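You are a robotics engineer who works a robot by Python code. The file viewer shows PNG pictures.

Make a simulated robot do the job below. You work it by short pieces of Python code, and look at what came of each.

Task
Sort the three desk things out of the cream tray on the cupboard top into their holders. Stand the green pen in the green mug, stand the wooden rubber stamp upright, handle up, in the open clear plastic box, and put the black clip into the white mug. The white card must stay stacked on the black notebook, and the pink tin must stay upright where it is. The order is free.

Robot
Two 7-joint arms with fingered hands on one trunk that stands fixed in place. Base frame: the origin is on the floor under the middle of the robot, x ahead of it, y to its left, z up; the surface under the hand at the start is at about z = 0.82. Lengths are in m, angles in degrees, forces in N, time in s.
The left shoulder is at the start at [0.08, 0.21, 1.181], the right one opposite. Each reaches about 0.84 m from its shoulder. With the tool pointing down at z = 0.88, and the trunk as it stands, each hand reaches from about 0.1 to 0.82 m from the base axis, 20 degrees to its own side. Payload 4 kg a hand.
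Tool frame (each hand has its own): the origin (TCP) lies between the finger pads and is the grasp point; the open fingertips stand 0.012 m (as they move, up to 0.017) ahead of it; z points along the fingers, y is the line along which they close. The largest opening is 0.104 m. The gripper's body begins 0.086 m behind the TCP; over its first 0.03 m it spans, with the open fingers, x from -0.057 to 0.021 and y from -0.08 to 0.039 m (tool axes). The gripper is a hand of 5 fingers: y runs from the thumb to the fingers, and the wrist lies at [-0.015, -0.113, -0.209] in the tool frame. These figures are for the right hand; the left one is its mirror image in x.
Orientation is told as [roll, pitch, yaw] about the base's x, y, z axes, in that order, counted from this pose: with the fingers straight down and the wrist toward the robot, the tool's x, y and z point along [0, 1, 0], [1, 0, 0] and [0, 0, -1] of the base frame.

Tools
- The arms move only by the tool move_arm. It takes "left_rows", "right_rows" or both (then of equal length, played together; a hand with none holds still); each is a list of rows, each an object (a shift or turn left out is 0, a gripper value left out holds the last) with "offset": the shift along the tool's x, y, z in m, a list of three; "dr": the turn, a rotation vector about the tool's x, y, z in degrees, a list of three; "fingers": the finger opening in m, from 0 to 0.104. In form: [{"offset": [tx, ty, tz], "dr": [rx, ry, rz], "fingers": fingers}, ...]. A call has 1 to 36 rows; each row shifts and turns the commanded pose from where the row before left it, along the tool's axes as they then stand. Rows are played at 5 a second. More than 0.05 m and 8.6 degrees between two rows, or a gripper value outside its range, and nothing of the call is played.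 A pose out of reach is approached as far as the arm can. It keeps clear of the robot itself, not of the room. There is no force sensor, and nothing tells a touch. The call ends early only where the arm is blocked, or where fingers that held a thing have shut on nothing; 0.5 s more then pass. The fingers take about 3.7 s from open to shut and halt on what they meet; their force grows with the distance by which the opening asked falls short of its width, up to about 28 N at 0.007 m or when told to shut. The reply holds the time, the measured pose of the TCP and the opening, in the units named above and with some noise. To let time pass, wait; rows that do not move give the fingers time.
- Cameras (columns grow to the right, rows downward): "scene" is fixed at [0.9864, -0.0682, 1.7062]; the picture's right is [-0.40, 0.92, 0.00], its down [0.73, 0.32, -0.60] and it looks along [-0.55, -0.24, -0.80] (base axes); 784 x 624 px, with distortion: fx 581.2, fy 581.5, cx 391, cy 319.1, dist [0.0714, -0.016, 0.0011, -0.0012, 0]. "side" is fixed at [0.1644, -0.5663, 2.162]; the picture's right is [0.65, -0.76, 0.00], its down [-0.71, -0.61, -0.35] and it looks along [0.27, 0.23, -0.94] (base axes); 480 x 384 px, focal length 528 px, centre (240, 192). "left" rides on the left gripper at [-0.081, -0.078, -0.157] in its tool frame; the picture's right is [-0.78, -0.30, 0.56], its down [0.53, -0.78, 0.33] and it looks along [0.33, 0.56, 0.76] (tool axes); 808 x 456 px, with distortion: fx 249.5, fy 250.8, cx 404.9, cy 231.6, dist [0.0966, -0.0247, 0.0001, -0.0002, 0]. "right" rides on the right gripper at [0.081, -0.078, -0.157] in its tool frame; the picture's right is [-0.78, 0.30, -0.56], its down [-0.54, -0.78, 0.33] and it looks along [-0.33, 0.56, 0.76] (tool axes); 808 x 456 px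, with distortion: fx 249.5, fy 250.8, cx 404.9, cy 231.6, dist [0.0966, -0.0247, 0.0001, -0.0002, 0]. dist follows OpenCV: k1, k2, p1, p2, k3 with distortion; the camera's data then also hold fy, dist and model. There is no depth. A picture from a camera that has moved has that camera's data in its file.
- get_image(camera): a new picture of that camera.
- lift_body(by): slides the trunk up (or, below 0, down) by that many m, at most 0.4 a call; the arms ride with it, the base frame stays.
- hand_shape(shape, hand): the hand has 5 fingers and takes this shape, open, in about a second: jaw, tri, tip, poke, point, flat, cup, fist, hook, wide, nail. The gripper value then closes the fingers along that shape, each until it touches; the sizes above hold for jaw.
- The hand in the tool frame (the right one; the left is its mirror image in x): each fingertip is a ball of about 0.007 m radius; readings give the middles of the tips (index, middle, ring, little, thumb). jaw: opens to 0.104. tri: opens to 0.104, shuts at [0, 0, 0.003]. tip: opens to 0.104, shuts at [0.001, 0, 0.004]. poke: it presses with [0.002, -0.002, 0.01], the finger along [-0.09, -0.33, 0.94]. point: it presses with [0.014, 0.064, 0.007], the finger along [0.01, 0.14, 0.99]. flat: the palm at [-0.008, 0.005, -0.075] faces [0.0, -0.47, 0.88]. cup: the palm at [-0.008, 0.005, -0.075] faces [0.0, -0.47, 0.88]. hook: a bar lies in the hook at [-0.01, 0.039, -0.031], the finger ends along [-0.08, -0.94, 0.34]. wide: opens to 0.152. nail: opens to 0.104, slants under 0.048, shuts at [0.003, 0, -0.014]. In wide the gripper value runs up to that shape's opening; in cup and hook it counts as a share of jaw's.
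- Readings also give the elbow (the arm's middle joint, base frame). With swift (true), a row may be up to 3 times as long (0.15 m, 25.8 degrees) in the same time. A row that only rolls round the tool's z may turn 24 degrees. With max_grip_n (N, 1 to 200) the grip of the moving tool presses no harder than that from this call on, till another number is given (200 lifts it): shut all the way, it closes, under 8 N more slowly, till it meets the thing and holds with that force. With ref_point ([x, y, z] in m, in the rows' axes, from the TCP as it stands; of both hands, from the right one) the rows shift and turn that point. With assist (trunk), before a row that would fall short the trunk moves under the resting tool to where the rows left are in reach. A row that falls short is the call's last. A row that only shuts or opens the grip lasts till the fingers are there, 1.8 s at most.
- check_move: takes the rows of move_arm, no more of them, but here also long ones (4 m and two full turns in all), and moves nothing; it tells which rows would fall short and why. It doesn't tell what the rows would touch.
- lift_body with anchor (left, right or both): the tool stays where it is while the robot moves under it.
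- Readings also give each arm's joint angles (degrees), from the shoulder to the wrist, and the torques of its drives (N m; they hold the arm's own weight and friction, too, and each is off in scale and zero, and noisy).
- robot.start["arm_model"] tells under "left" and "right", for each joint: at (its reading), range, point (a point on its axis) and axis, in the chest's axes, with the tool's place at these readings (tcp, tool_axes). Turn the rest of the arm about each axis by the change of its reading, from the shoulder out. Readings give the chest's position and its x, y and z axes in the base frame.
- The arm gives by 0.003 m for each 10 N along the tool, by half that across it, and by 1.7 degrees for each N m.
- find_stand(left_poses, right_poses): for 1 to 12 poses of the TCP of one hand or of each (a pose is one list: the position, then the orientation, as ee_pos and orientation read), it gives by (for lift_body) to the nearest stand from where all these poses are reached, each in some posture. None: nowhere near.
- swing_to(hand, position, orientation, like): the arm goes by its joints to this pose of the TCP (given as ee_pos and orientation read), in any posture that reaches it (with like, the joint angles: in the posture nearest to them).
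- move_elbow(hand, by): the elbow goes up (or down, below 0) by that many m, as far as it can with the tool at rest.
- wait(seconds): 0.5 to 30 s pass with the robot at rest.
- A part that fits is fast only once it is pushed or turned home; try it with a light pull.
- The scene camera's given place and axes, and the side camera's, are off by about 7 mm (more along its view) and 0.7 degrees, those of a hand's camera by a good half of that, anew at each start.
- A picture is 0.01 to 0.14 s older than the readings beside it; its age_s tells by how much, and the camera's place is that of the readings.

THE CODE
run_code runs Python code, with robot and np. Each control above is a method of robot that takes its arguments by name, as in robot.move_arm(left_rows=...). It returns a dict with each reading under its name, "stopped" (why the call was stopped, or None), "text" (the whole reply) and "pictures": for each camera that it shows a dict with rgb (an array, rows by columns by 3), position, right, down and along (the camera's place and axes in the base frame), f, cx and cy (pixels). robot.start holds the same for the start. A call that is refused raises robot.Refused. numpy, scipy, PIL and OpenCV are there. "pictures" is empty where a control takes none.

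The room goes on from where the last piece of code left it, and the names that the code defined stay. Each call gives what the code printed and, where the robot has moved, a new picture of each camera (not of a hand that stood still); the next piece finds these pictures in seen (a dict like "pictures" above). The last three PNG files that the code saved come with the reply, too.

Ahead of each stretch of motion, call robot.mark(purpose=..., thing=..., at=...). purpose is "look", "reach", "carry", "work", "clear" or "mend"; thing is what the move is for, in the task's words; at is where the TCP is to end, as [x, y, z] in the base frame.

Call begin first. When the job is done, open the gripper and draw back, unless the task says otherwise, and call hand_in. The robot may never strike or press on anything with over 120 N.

Request:
begin()

```text
The code runs in /workdir/runs/start0.
time: 0.0
left_ee_pos: [0.5872, -0.0053, 1.1611]
left_orientation: [0.0, 0.1, 0.0]
left_opening: 0.1035
left_shape: jaw
left_fingertips: [[-0.0063, 0.058, 0.0019], [0.0106, 0.058, 0.0049], [0.0274, 0.0603, 0.0008], [0.0434, 0.0563, -0.019], [-0.0003, -0.0588, 0.0014]]
left_joint angles: [-19.6, 80.9, -12.3, 67.0, -3.0, -113.5, 23.3]
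left_joint torques: [-0.59, 13.8, 0.64, 4.44, -0.37, 0.75, -0.06]
left_elbow: [0.3586, 0.1155, 1.1125]
right_ee_pos: [0.3737, -0.4572, 1.1223]
right_orientation: [0.1, 0.1, 0.0]
right_opening: 0.1036
right_shape: jaw
right_fingertips: [[0.0063, 0.0581, 0.0034], [-0.0112, 0.0596, 0.0047], [-0.028, 0.0596, 0.0005], [-0.043, 0.0573, -0.0194], [0.0002, -0.058, 0.0023]]
right_joint angles: [79.2, 70.8, -27.4, 101.3, 71.2, -115.4, -1.0]
right_joint torques: [0.44, 11.23, 3.46, 0.57, 0.06, 0.93, 0.13]
right_elbow: [0.1247, -0.4862, 1.0654]
trunk travel left (down, up): [-0.556, 0.284]
chest position: [0.003, -0.0032, 1.1807]
chest axes: [[1.0, 0.0004, -0.0025], [-0.0004, 1.0, 0.0017], [0.0025, -0.0017, 1.0]]
at 0 s; pictures: scene, right, left, side
```

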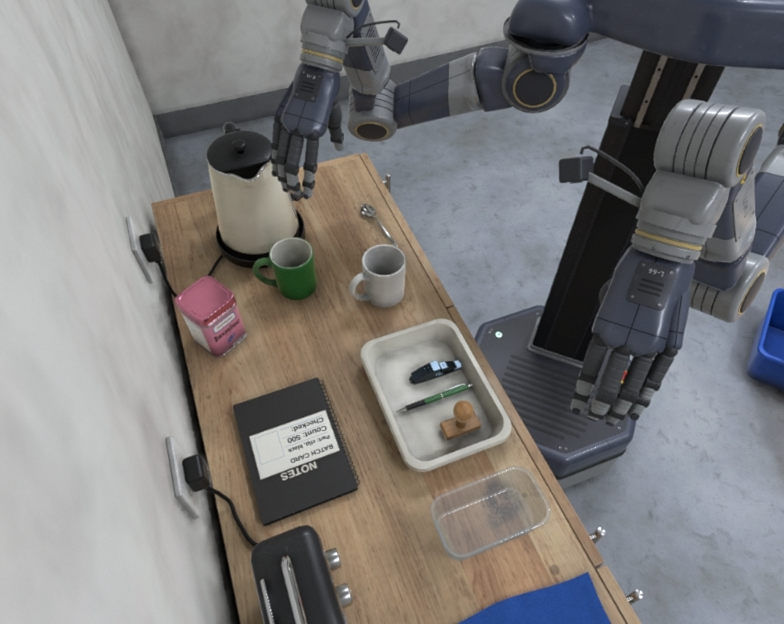

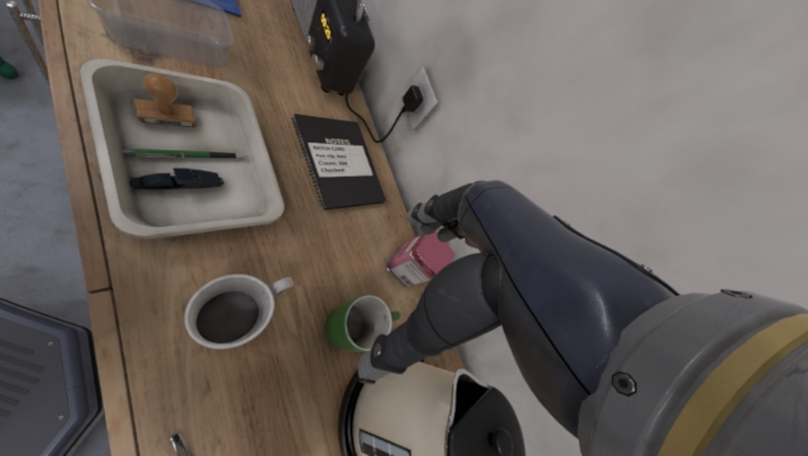

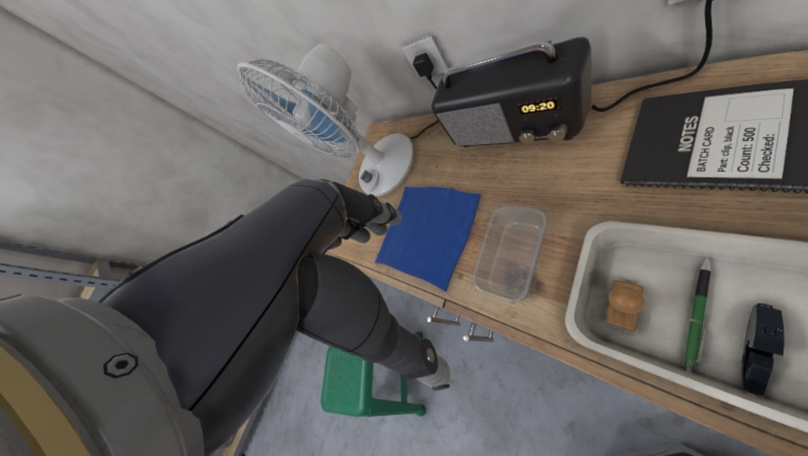

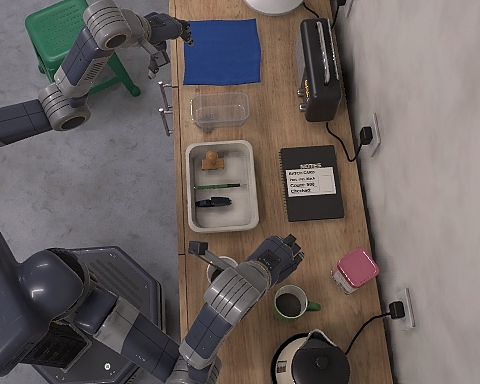

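```python
import numpy as np, cv2, json
from PIL import Image
s=robot.start
print(s.keys())
for k,p in s['pictures'].items():
    print(k,{a:(b if a!='rgb' else b.shape) for a,b in p.items()})
print(json.dumps(s['arm_model'],default=str))
print(s['text'])
import os; print(os.listdir('.'))
```

```text
dict_keys(['stopped', 'text', 'time', 'left_ee_pos', 'left_orientation', 'left_opening', 'left_shape', 'left_fingertips', 'left_joint angles', 'left_joint torques', 'left_elbow', 'right_ee_pos', 'right_orientation', 'right_opening', 'right_shape', 'right_fingertips', 'right_joint angles', 'right_joint torques', 'right_elbow', 'trunk travel left (down, up)', 'chest position', 'chest axes', 'pictures', 'arm_model'])
scene {'position': array([ 0.9864, -0.0682,  1.7062]), 'right': array([-0.4032,  0.9151,  0.    ]), 'down': array([ 0.7286,  0.321 , -0.605 ]), 'along': array([-0.5536, -0.2439, -0.7962]), 'f': 581.2, 'cx': 391.0, 'cy': 319.1, 'fy': 581.5, 'dist': array([ 0.0714, -0.016 ,  0.0011, -0.0012,  0.    ]), 'model': 'radial', 'age_s': 0.043, 'rgb': (624, 784, 3)}
right {'position': array([ 0.2961, -0.3763,  1.2827]), 'right': array([ 0.2968, -0.7769,  0.5552]), 'down': array([-0.7772, -0.5344, -0.3324]), 'along': array([ 0.5549, -0.3328, -0.7624]), 'f': 249.5, 'cx': 404.9, 'cy': 231.6, 'fy': 250.8, 'dist': array([ 0.0966, -0.0247,  0.0001, -0.0002,  0.    ]), 'model': 'radial', 'age_s': 0.027, 'rgb': (456, 808, 3)}
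left {'position': array([ 0.5097, -0.0862,  1.3186]), 'right': array([-0.2955, -0.7767, -0.5562]), 'down': array([-0.7786,  0.5332, -0.331 ]), 'along': array([ 0.5536,  0.3352, -0.7623]), 'f': 249.5, 'cx': 404.9, 'cy': 231.6, 'fy': 250.8, 'dist': array([ 0.0966, -0.0247,  0.0001, -0.0002,  0.    ]), 'model': 'radial', 'age_s': 0.031, 'rgb': (456, 808, 3)}
side {'position': array([ 0.1644, -0.5663,  2.162 ]), 'right': array([ 0.6495, -0.7604,  0.    ]), 'down': array([-0.7122, -0.6083, -0.3503]), 'along': array([ 0.2664,  0.2275, -0.9366]), 'f': 527.5, 'cx': 240.0, 'cy': 192.0, 'age_s': 0.051, 'rgb': (384, 480, 3)}
{"left": {"at": [-19.55, 80.91, -12.32, 67.01, -3.01, -113.52, 23.27], "range": [[-107.0, 107.0], [-66.0, 124.0], [-147.0, 147.0], [2.0, 147.0], [-164.0, 164.0], [-115.0, 115.0], [-172.0, 172.0]], "point": [[0.0769, 0.2121, 0.0699], [0.077, 0.212, -0.0001], [0.1608, 0.1822, -0.014], [0.3549, 0.1178, -0.0659], [0.3795, 0.0873, 0.024], [0.4672, 0.0138, 0.1929], [0.5095, 0.0137, 0.1372]], "axis": [[-0.0025, 0.0017, 1.0], [-0.3347, -0.9423, 0.0007], [-0.9309, 0.3307, 0.1551], [-0.3582, -0.9097, -0.21], [-0.4295, 0.3603, -0.8281], [-0.3142, -0.9193, -0.237], [-0.6049, 0.0015, 0.7963]], "slides": [false, false, false, false, false, false, false], "tcp": [0.5814, -0.0016, -0.0158], "tool_axes": [[-0.0004, 1.0, -0.0022], [1.0, 0.0004, 0.0039], [0.0039, -0.0022, -1.0]]}, "right": {"at": [79.21, 70.76, -27.41, 101.32, 71.19, -115.37, -1.01], "range": [[-107.0, 107.0], [-66.0, 124.0], [-147.0, 147.0], [2.0, 147.0], [-164.0, 164.0], [-115.0, 115.0], [-172.0, 172.0]], "point": [[0.0769, -0.2079, 0.0706], [0.077, -0.208, 0.0006], [0.093, -0.2915, -0.0288], [0.1202, -0.4824, -0.1144], [0.1589, -0.4648, -0.0261], [0.2528, -0.4676, 0.155], [0.2952, -0.4677, 0.0993]], "axis": [[0.0025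, -0.0017, -1.0], [-0.9823, -0.1873, -0.0022], [0.1777, -0.928, -0.3275], [-0.8447, -0.3145, 0.433], [0.4601, -0.0137, 0.8877], [-0.0136, -0.9999, -0.0083], [0.6049, -0.0016, -0.7963]], "slides": [false, false, false, false, false, false, false], "tcp": [0.3671, -0.453, -0.0538], "tool_axes": [[-0.0004, 1.0, -0.0023], [1.0, 0.0004, 0.0039], [0.0039, -0.0023, -1.0]]}}
time: 0.0
left_ee_pos: [0.5872, -0.0053, 1.1611]
left_orientation: [0.0, 0.1, 0.0]
left_opening: 0.1035
left_shape: jaw
left_fingertips: [[-0.0063, 0.058, 0.0019], [0.0106, 0.058, 0.0049], [0.0274, 0.0603, 0.0008], [0.0434, 0.0563, -0.019], [-0.0003, -0.0588, 0.0014]]
left_joint angles: [-19.6, 80.9, -12.3, 67.0, -3.0, -113.5, 23.3]
left_joint torques: [-0.59, 13.8, 0.64, 4.44, -0.37, 0.75, -0.06]
left_elbow: [0.3586, 0.1155, 1.1125]
right_ee_pos: [0.3737, -0.4572, 1.1223]
right_orientation: [0.1, 0.1, 0.0]
right_opening: 0.1036
right_shape: jaw
right_fingertips: [[0.0063, 0.0581, 0.0034], [-0.0112, 0.0596, 0.0047], [-0.028, 0.0596, 0.0005], [-0.043, 0.0573, -0.0194], [0.0002, -0.058, 0.0023]]
right_joint angles: [79.2, 70.8, -27.4, 101.3, 71.2, -115.4, -1.0]
right_joint torques: [0.44, 11.23, 3.46, 0.57, 0.06, 0.93, 0.13]
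right_elbow: [0.1247, -0.4862, 1.0654]
trunk travel left (down, up): [-0.556, 0.284]
chest position: [0.003, -0.0032, 1.1807]
chest axes: [[1.0, 0.0004, -0.0025], [-0.0004, 1.0, 0.0017], [0.0025, -0.0017, 1.0]]
['now.json', '.link', '.new', '.mark', '.shown', 'printed.txt', 'pics']
at 0 s; pictures: none, as the robot has not moved
```

```python
from scipy.spatial.transform import Rotation as Rot
from scipy.optimize import least_squares
def K_of(p): return np.array([[p['f'],0,p['cx']],[0,p.get('fy',p['f']),p['cy']],[0,0,1.]])
def D_of(p): return np.array(p.get('dist',np.zeros(5)),float)
def R_of(p):
    M=np.array([p['right'],p['down'],p['along']],float).T
    u,_,vt=np.linalg.svd(M); return u@vt
def ray(p,u,v):
    n=cv2.undistortPoints(np.array([[[u,v]]],float),K_of(p),D_of(p),None,None,None,(3,100,1e-9))[0,0] if False else cv2.undistortPointsIter(np.array([[[u,v]]],float),K_of(p),D_of(p),None,None,(3,100,1e-9))[0,0]
    d=R_of(p)@np.array([n[0],n[1],1]); return np.array(p['position'],float),d/np.linalg.norm(d)
def onz(p,u,v,z):
    o,d=ray(p,u,v); return o+d*(z-o[2])/d[2]
def proj(p,X):
    X=np.atleast_2d(np.array(X,float)); c=(X-p['position'])@R_of(p)
    uv,_=cv2.projectPoints(c,np.zeros(3),np.zeros(3),K_of(p),D_of(p)); return uv[:,0]
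def tri(obs):
    A=np.zeros((3,3));b=np.zeros(3);rs=[]
    for p,u,v in obs:
        o,d=ray(p,u,v); M=np.eye(3)-np.outer(d,d); A+=M;b+=M@o;rs.append((o,M))
    X=np.linalg.solve(A,b); return X,[round(float(np.linalg.norm(M@(X-o))),4) for o,M in rs]
def crop(p,x0,y0,x1,y1,s,name,grid=10,pts=None,gamma=1.0):
    im=p['rgb'][y0:y1,x0:x1]
    if gamma!=1: im=(255*(im/255.)**gamma).astype(np.uint8)
    im=cv2.resize(im,None,fx=s,fy=s,interpolation=cv2.INTER_CUBIC).copy()
    if grid:
        for x in range((x0//grid+1)*grid,x1,grid):
            X=int((x-x0+.5)*s); cv2.line(im,(X,0),(X,8),(255,255,0),1)
            if x%(2*grid)==0: cv2.putText(im,str(x),(X-12,20),0,0.4,(255,255,0),1)
        for y in range((y0//grid+1)*grid,y1,grid):
            Y=int((y-y0+.5)*s); cv2.line(im,(0,Y),(8,Y),(255,255,0),1)
            if y%(2*grid)==0: cv2.putText(im,str(y),(10,Y+4),0,0.4,(255,255,0),1)
        for x in range((x0//grid+1)*grid,x1,grid):
            for y in range((y0//grid+1)*grid,y1,grid):
                cv2.circle(im,(int((x-x0+.5)*s),int((y-y0+.5)*s)),1,(0,255,255),-1)
    if pts is not None:
        for u,v in pts: cv2.circle(im,(int((u-x0+.5)*s),int((v-y0+.5)*s)),2,(255,0,0),-1)
    Image.fromarray(im).save(name); return im
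np.set_printoptions(precision=4,suppress=True)
P0=s['pictures']
crop(P0['scene'],350,305,560,570,4,'a.png')
crop(P0['right'],70,0,300,250,4,'b.png')
crop(P0['left'],550,200,808,440,4,'c.png')
```

```text
at 0 s; pictures: a.png, b.png, c.png
```

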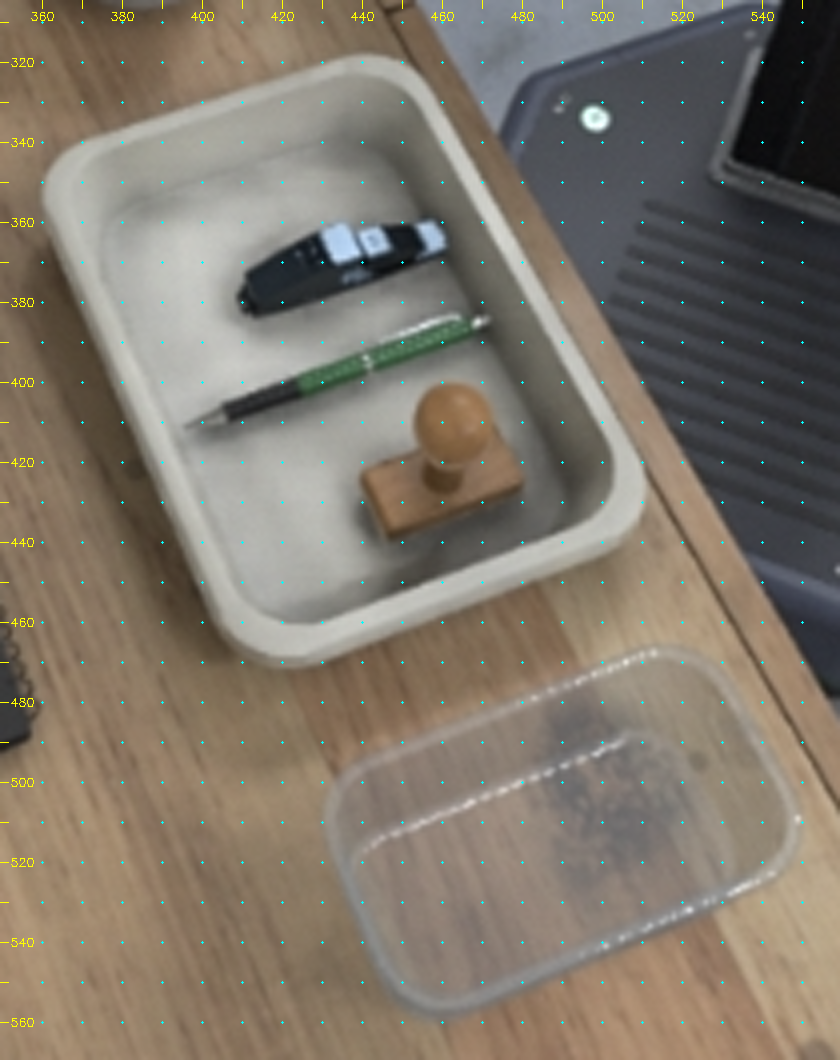

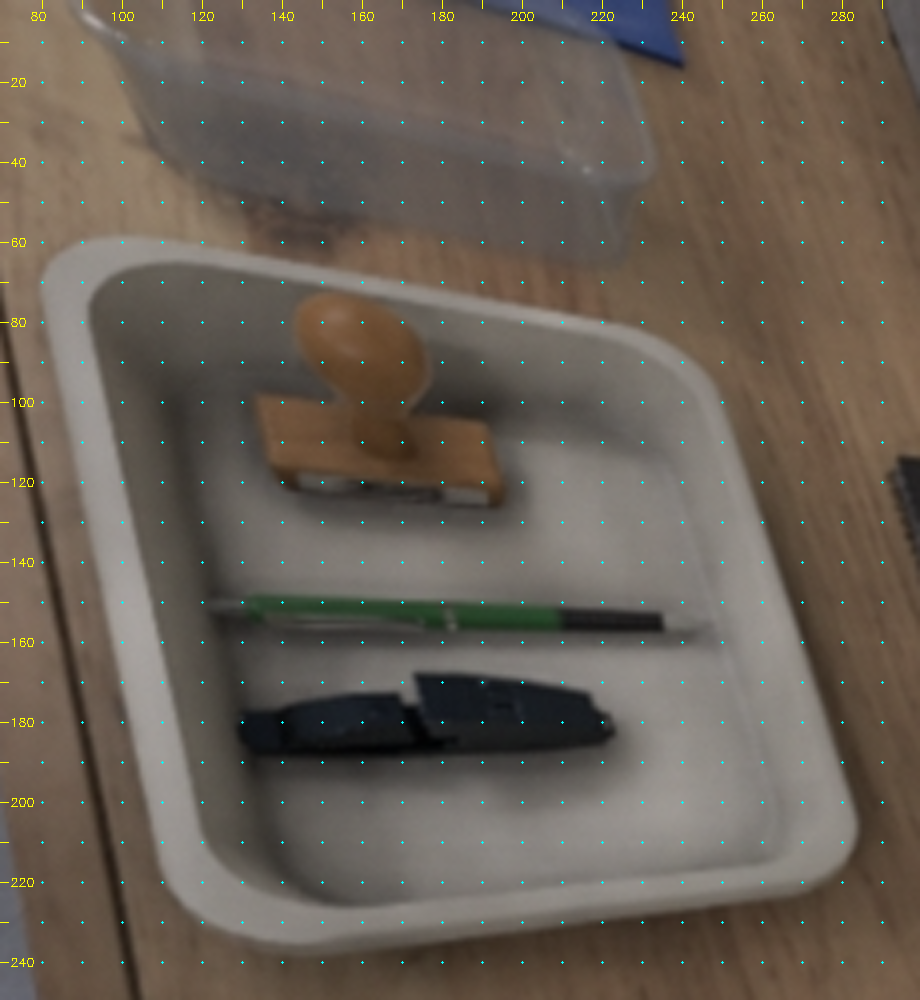

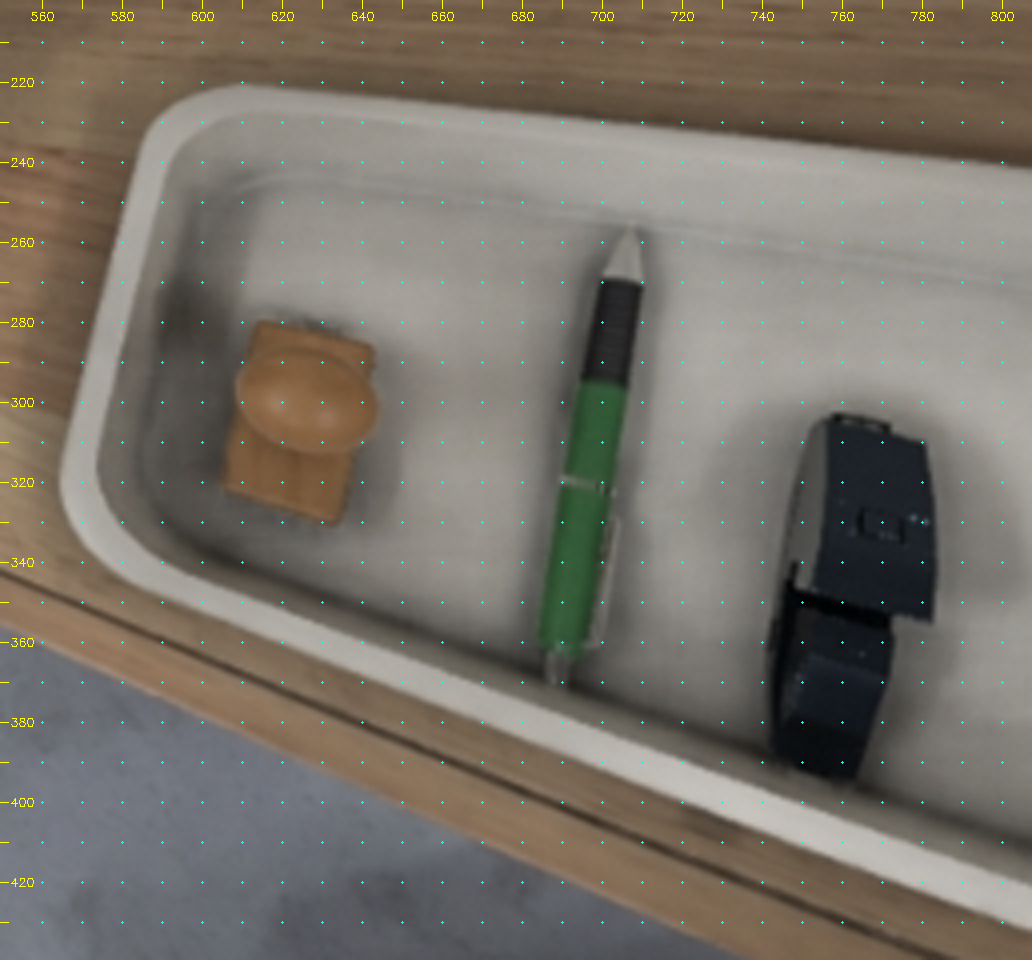

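```python
def avg(cam,n=6):
    ims=[];ps=[]
    for i in range(n):
        r=robot.get_image(camera=cam); p=r['pictures'][cam]; ims.append(p['rgb'].astype(float)); ps.append(p)
    q=dict(p); q['rgb']=np.clip(np.mean(ims,0)+.5,0,255).astype(np.uint8)
    for k in ['position','right','down','along']: q[k]=np.mean([x[k] for x in ps],0)
    return q
r=robot.get_image(camera='left'); print(r.keys()); print(r['text'])
A0={c:avg(c,8) for c in ['scene','side','left','right']}
for c in A0: print(c,A0[c]['position'],A0[c]['along'])
a=crop(A0['scene'],395,345,485,445,10,'a.png',gamma=0.6)
b=crop(A0['right'],115,135,255,205,8,'b.png',gamma=0.5)
c=crop(A0['left'],670,285,808,410,8,'c.png',gamma=0.5)
```

```text
dict_keys(['stopped', 'text', 'taken', 'pictures'])
taken
scene [ 0.9864 -0.0682  1.7062] [-0.5536 -0.2439 -0.7962]
side [ 0.1644 -0.5663  2.162 ] [ 0.2664  0.2275 -0.9366]
left [ 0.5097 -0.0862  1.3186] [ 0.5536  0.3352 -0.7623]
right [ 0.2961 -0.3763  1.2827] [ 0.5549 -0.3328 -0.7624]
at 0 s; pictures: a.png, b.png, c.png
```

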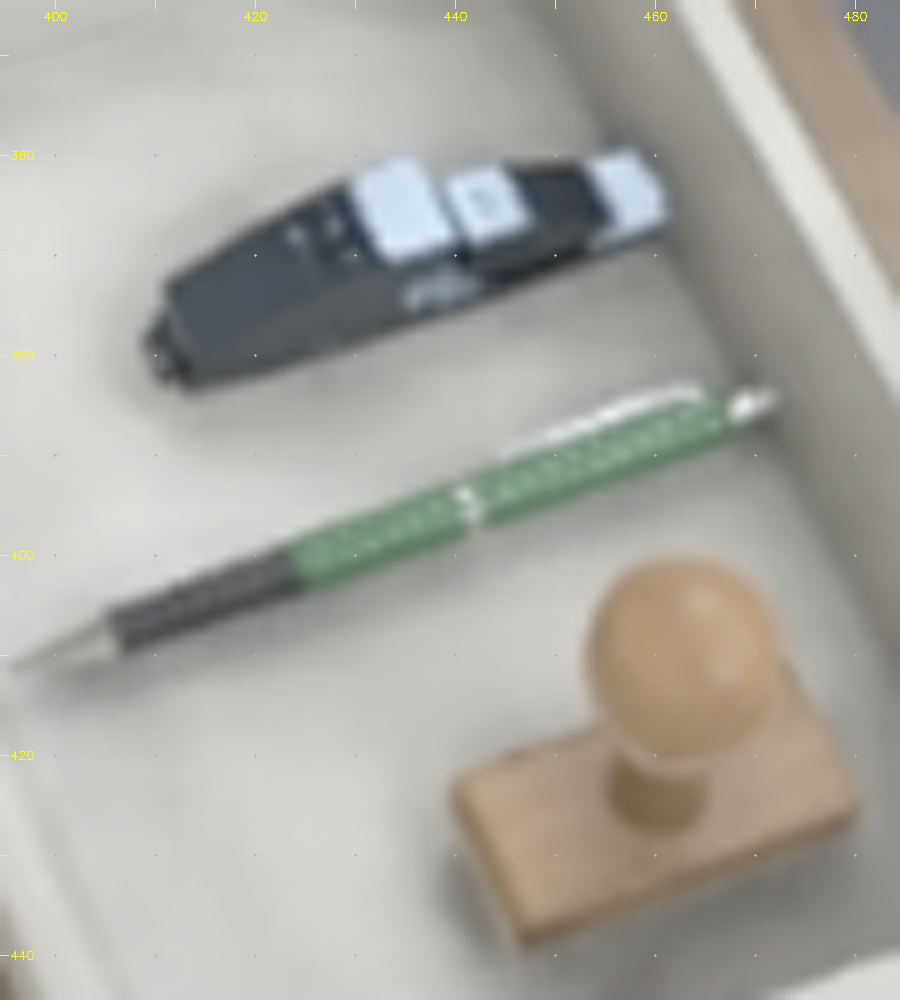

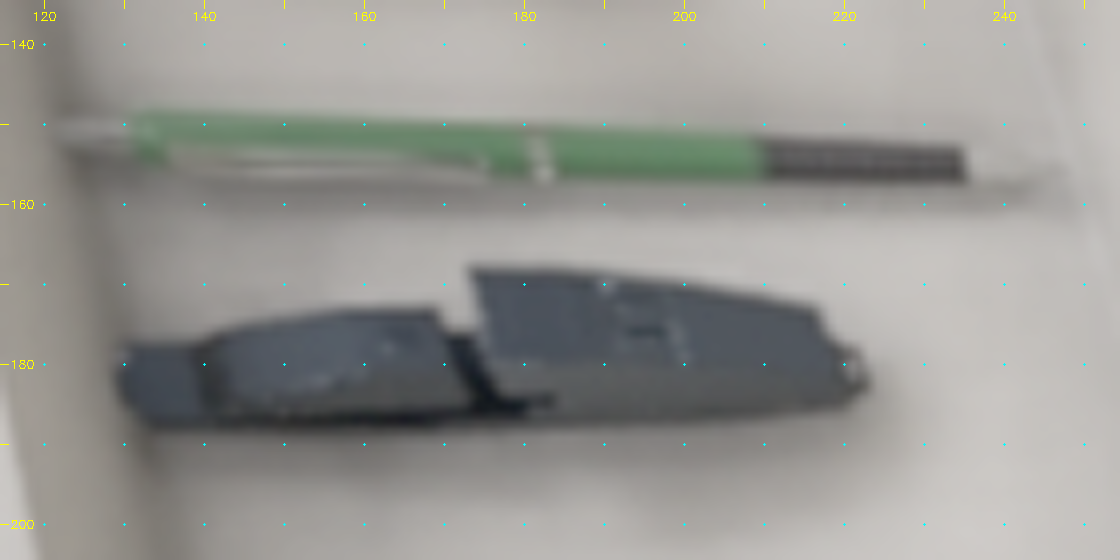

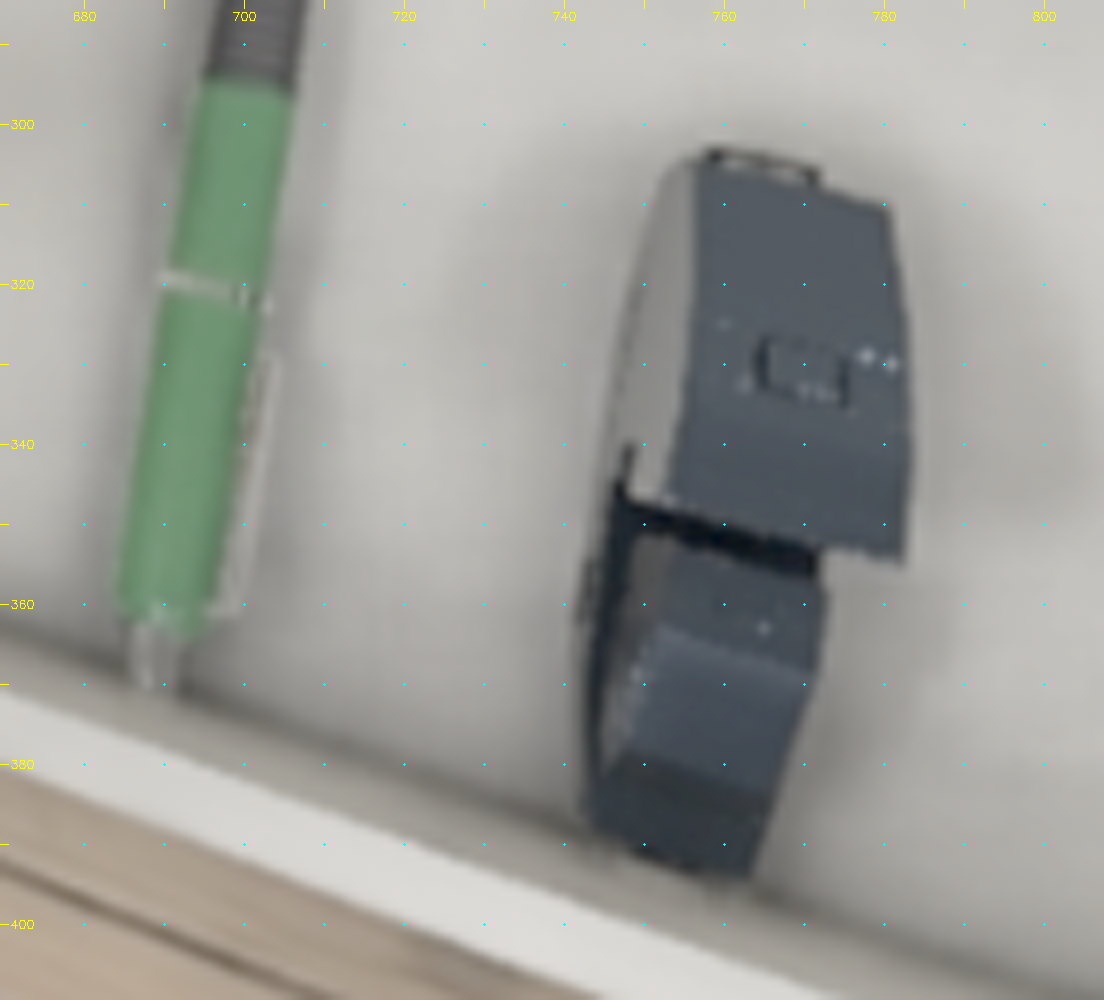

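```python
a=crop(A0['scene'],220,365,370,535,6,'a.png',gamma=0.8)
b=crop(A0['right'],280,100,400,220,8,'b.png',gamma=0.7)
c=crop(A0['left'],608,70,808,205,6,'c.png',gamma=0.7)
```

```text
at 0 s; pictures: a.png, b.png, c.png
```

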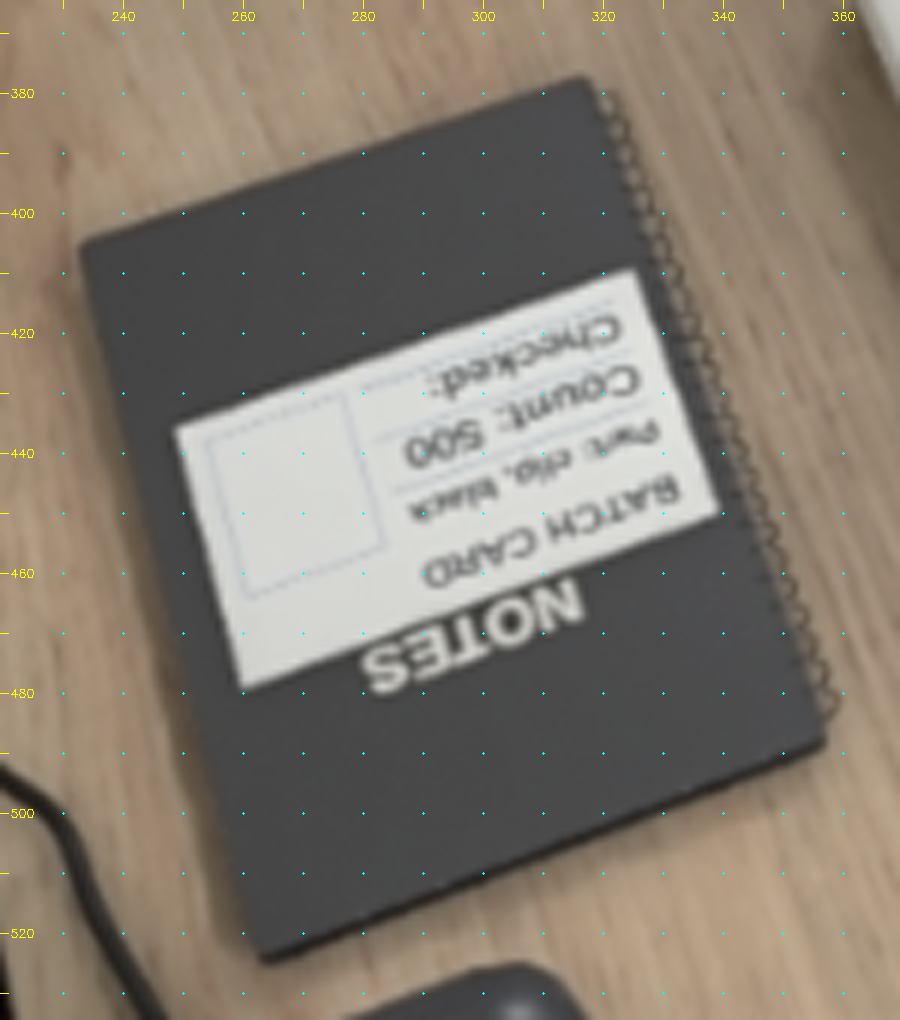

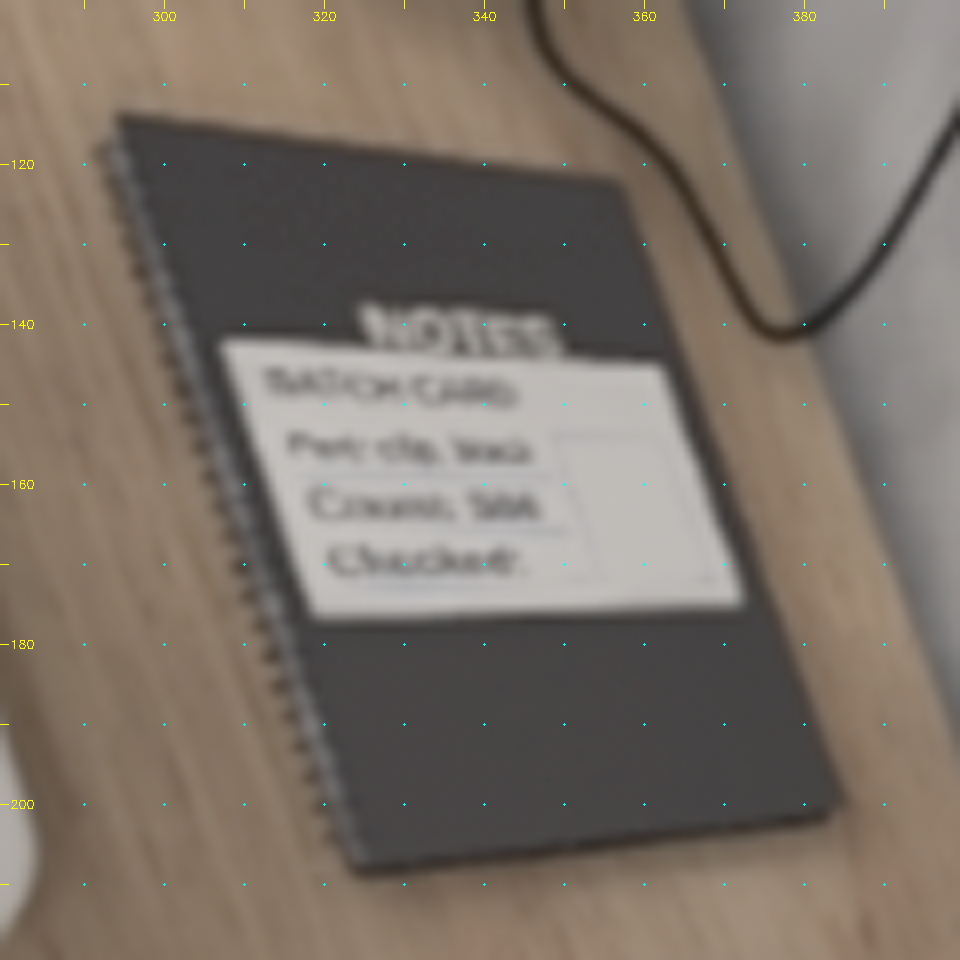

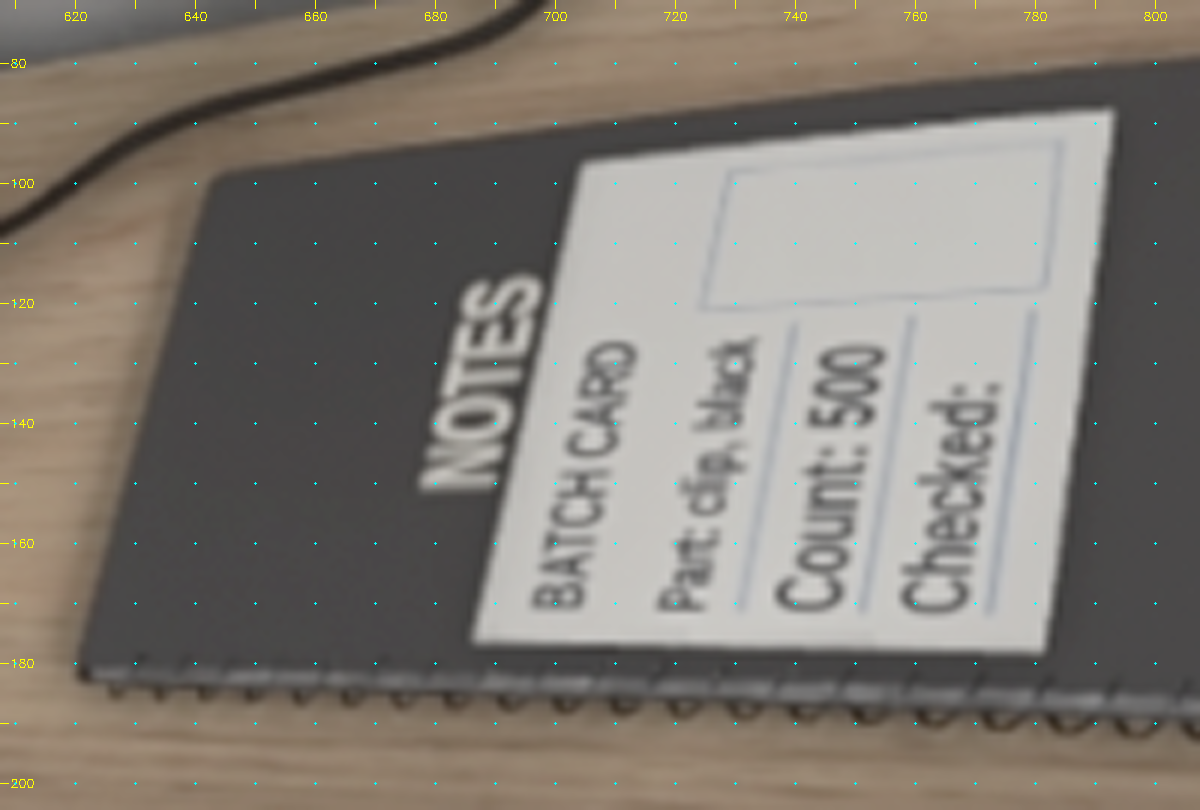

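```python
a=crop(A0['side'],175,75,355,245,6,'a.png',gamma=0.8)
b=crop(A0['right'],170,220,460,380,4,'b.png',gamma=0.7)
c=crop(A0['scene'],165,220,425,370,5,'c.png',gamma=0.8)
```

```text
at 0 s; pictures: a.png, b.png, c.png
```

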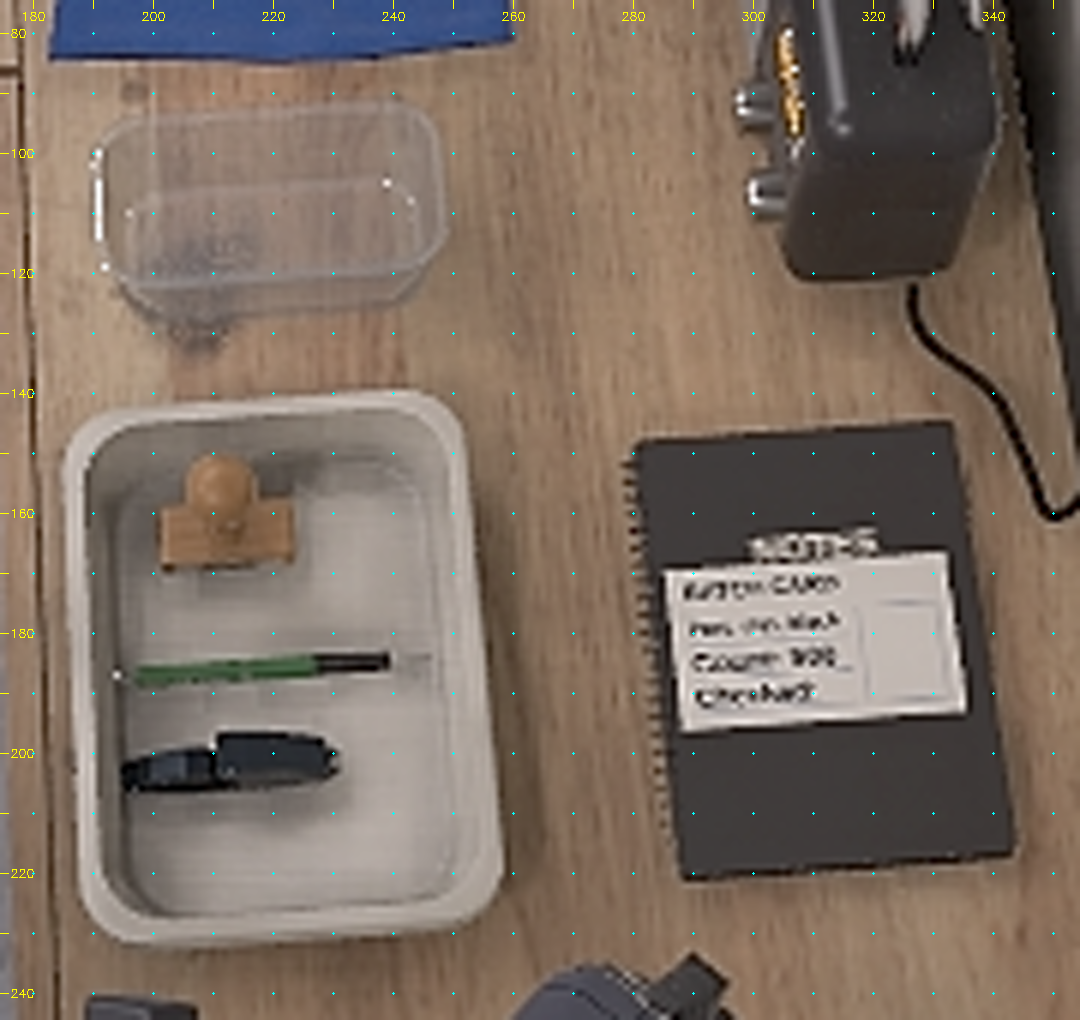

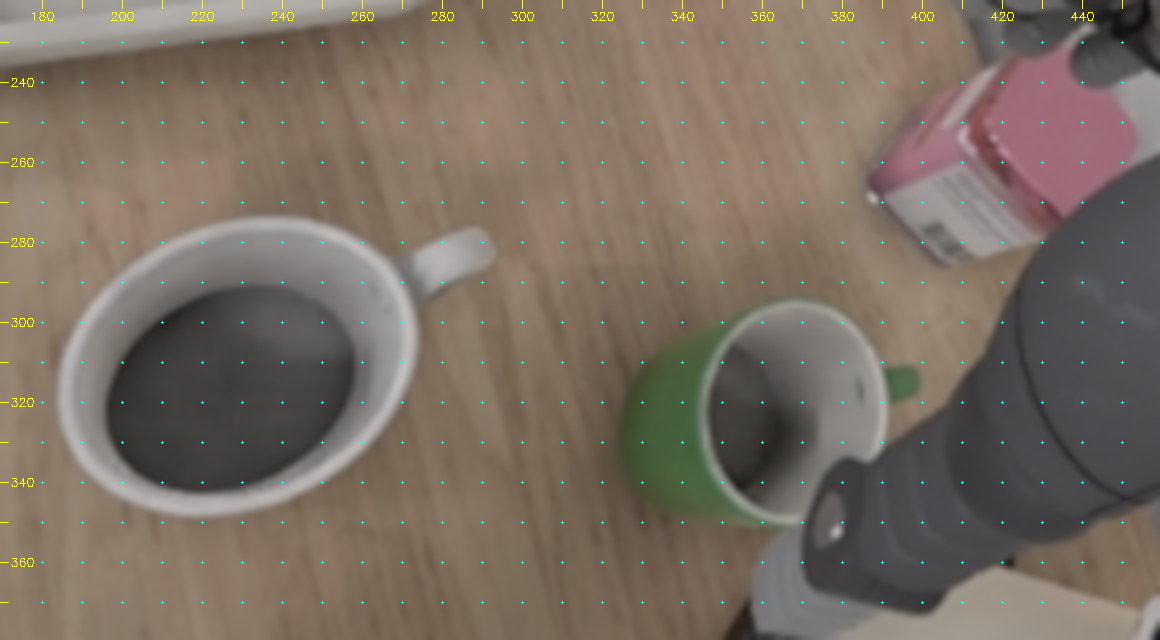

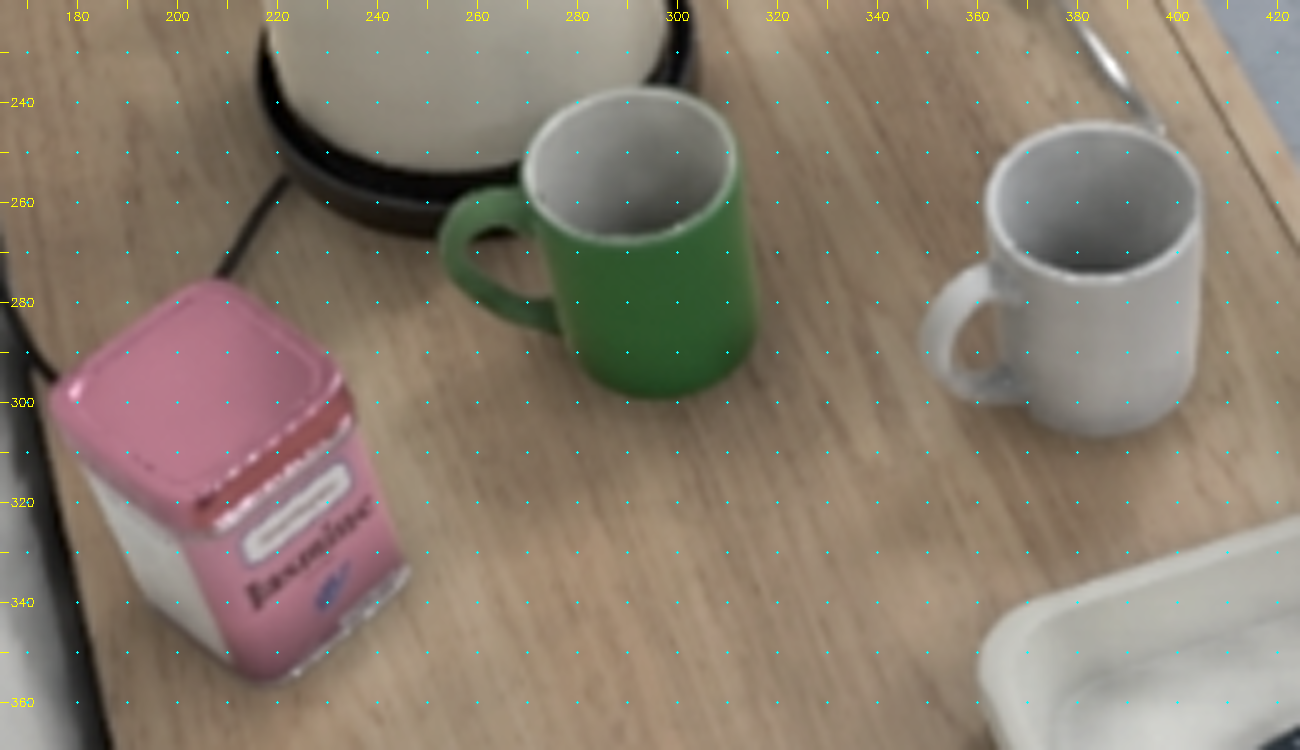

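```python
R0=np.array([[0,1,0],[1,0,0],[0,0,-1.]]).T
def Rori(o): return Rot.from_euler('xyz',o,degrees=True).as_matrix()@R0
def oriR(R): return Rot.from_matrix(R@R0.T).as_euler('xyz',degrees=True)
def tips(r,h): return np.array(r[h+'_ee_pos'])+np.array(r[h+'_fingertips'])@Rori(r[h+'_orientation']).T
TL,TR=tips(s,'left'),tips(s,'right')
a=crop(A0['scene'],255,100,365,210,6,'a.png',gamma=0.7,pts=proj(A0['scene'],TR))
b=crop(A0['scene'],560,320,670,430,6,'b.png',gamma=0.7,pts=proj(A0['scene'],TL))
Image.fromarray(np.hstack([a,b])).save('a.png')
a=crop(A0['side'],130,0,270,110,5,'b.png',gamma=0.7,pts=proj(A0['side'],TL))
b=crop(A0['side'],195,220,335,330,5,'b.png',gamma=0.7,pts=proj(A0['side'],TR))
Image.fromarray(np.hstack([a,b])).save('b.png')
a=crop(A0['left'],340,170,560,400,4,'c.png',gamma=0.7,pts=proj(A0['left'],TL))
b=crop(A0['right'],340,170,480,400,4,'c.png',gamma=0.7,pts=proj(A0['right'],TR))
Image.fromarray(np.hstack([a,b])).save('c.png')
```

```text
at 0 s; pictures: a.png, b.png, c.png
```

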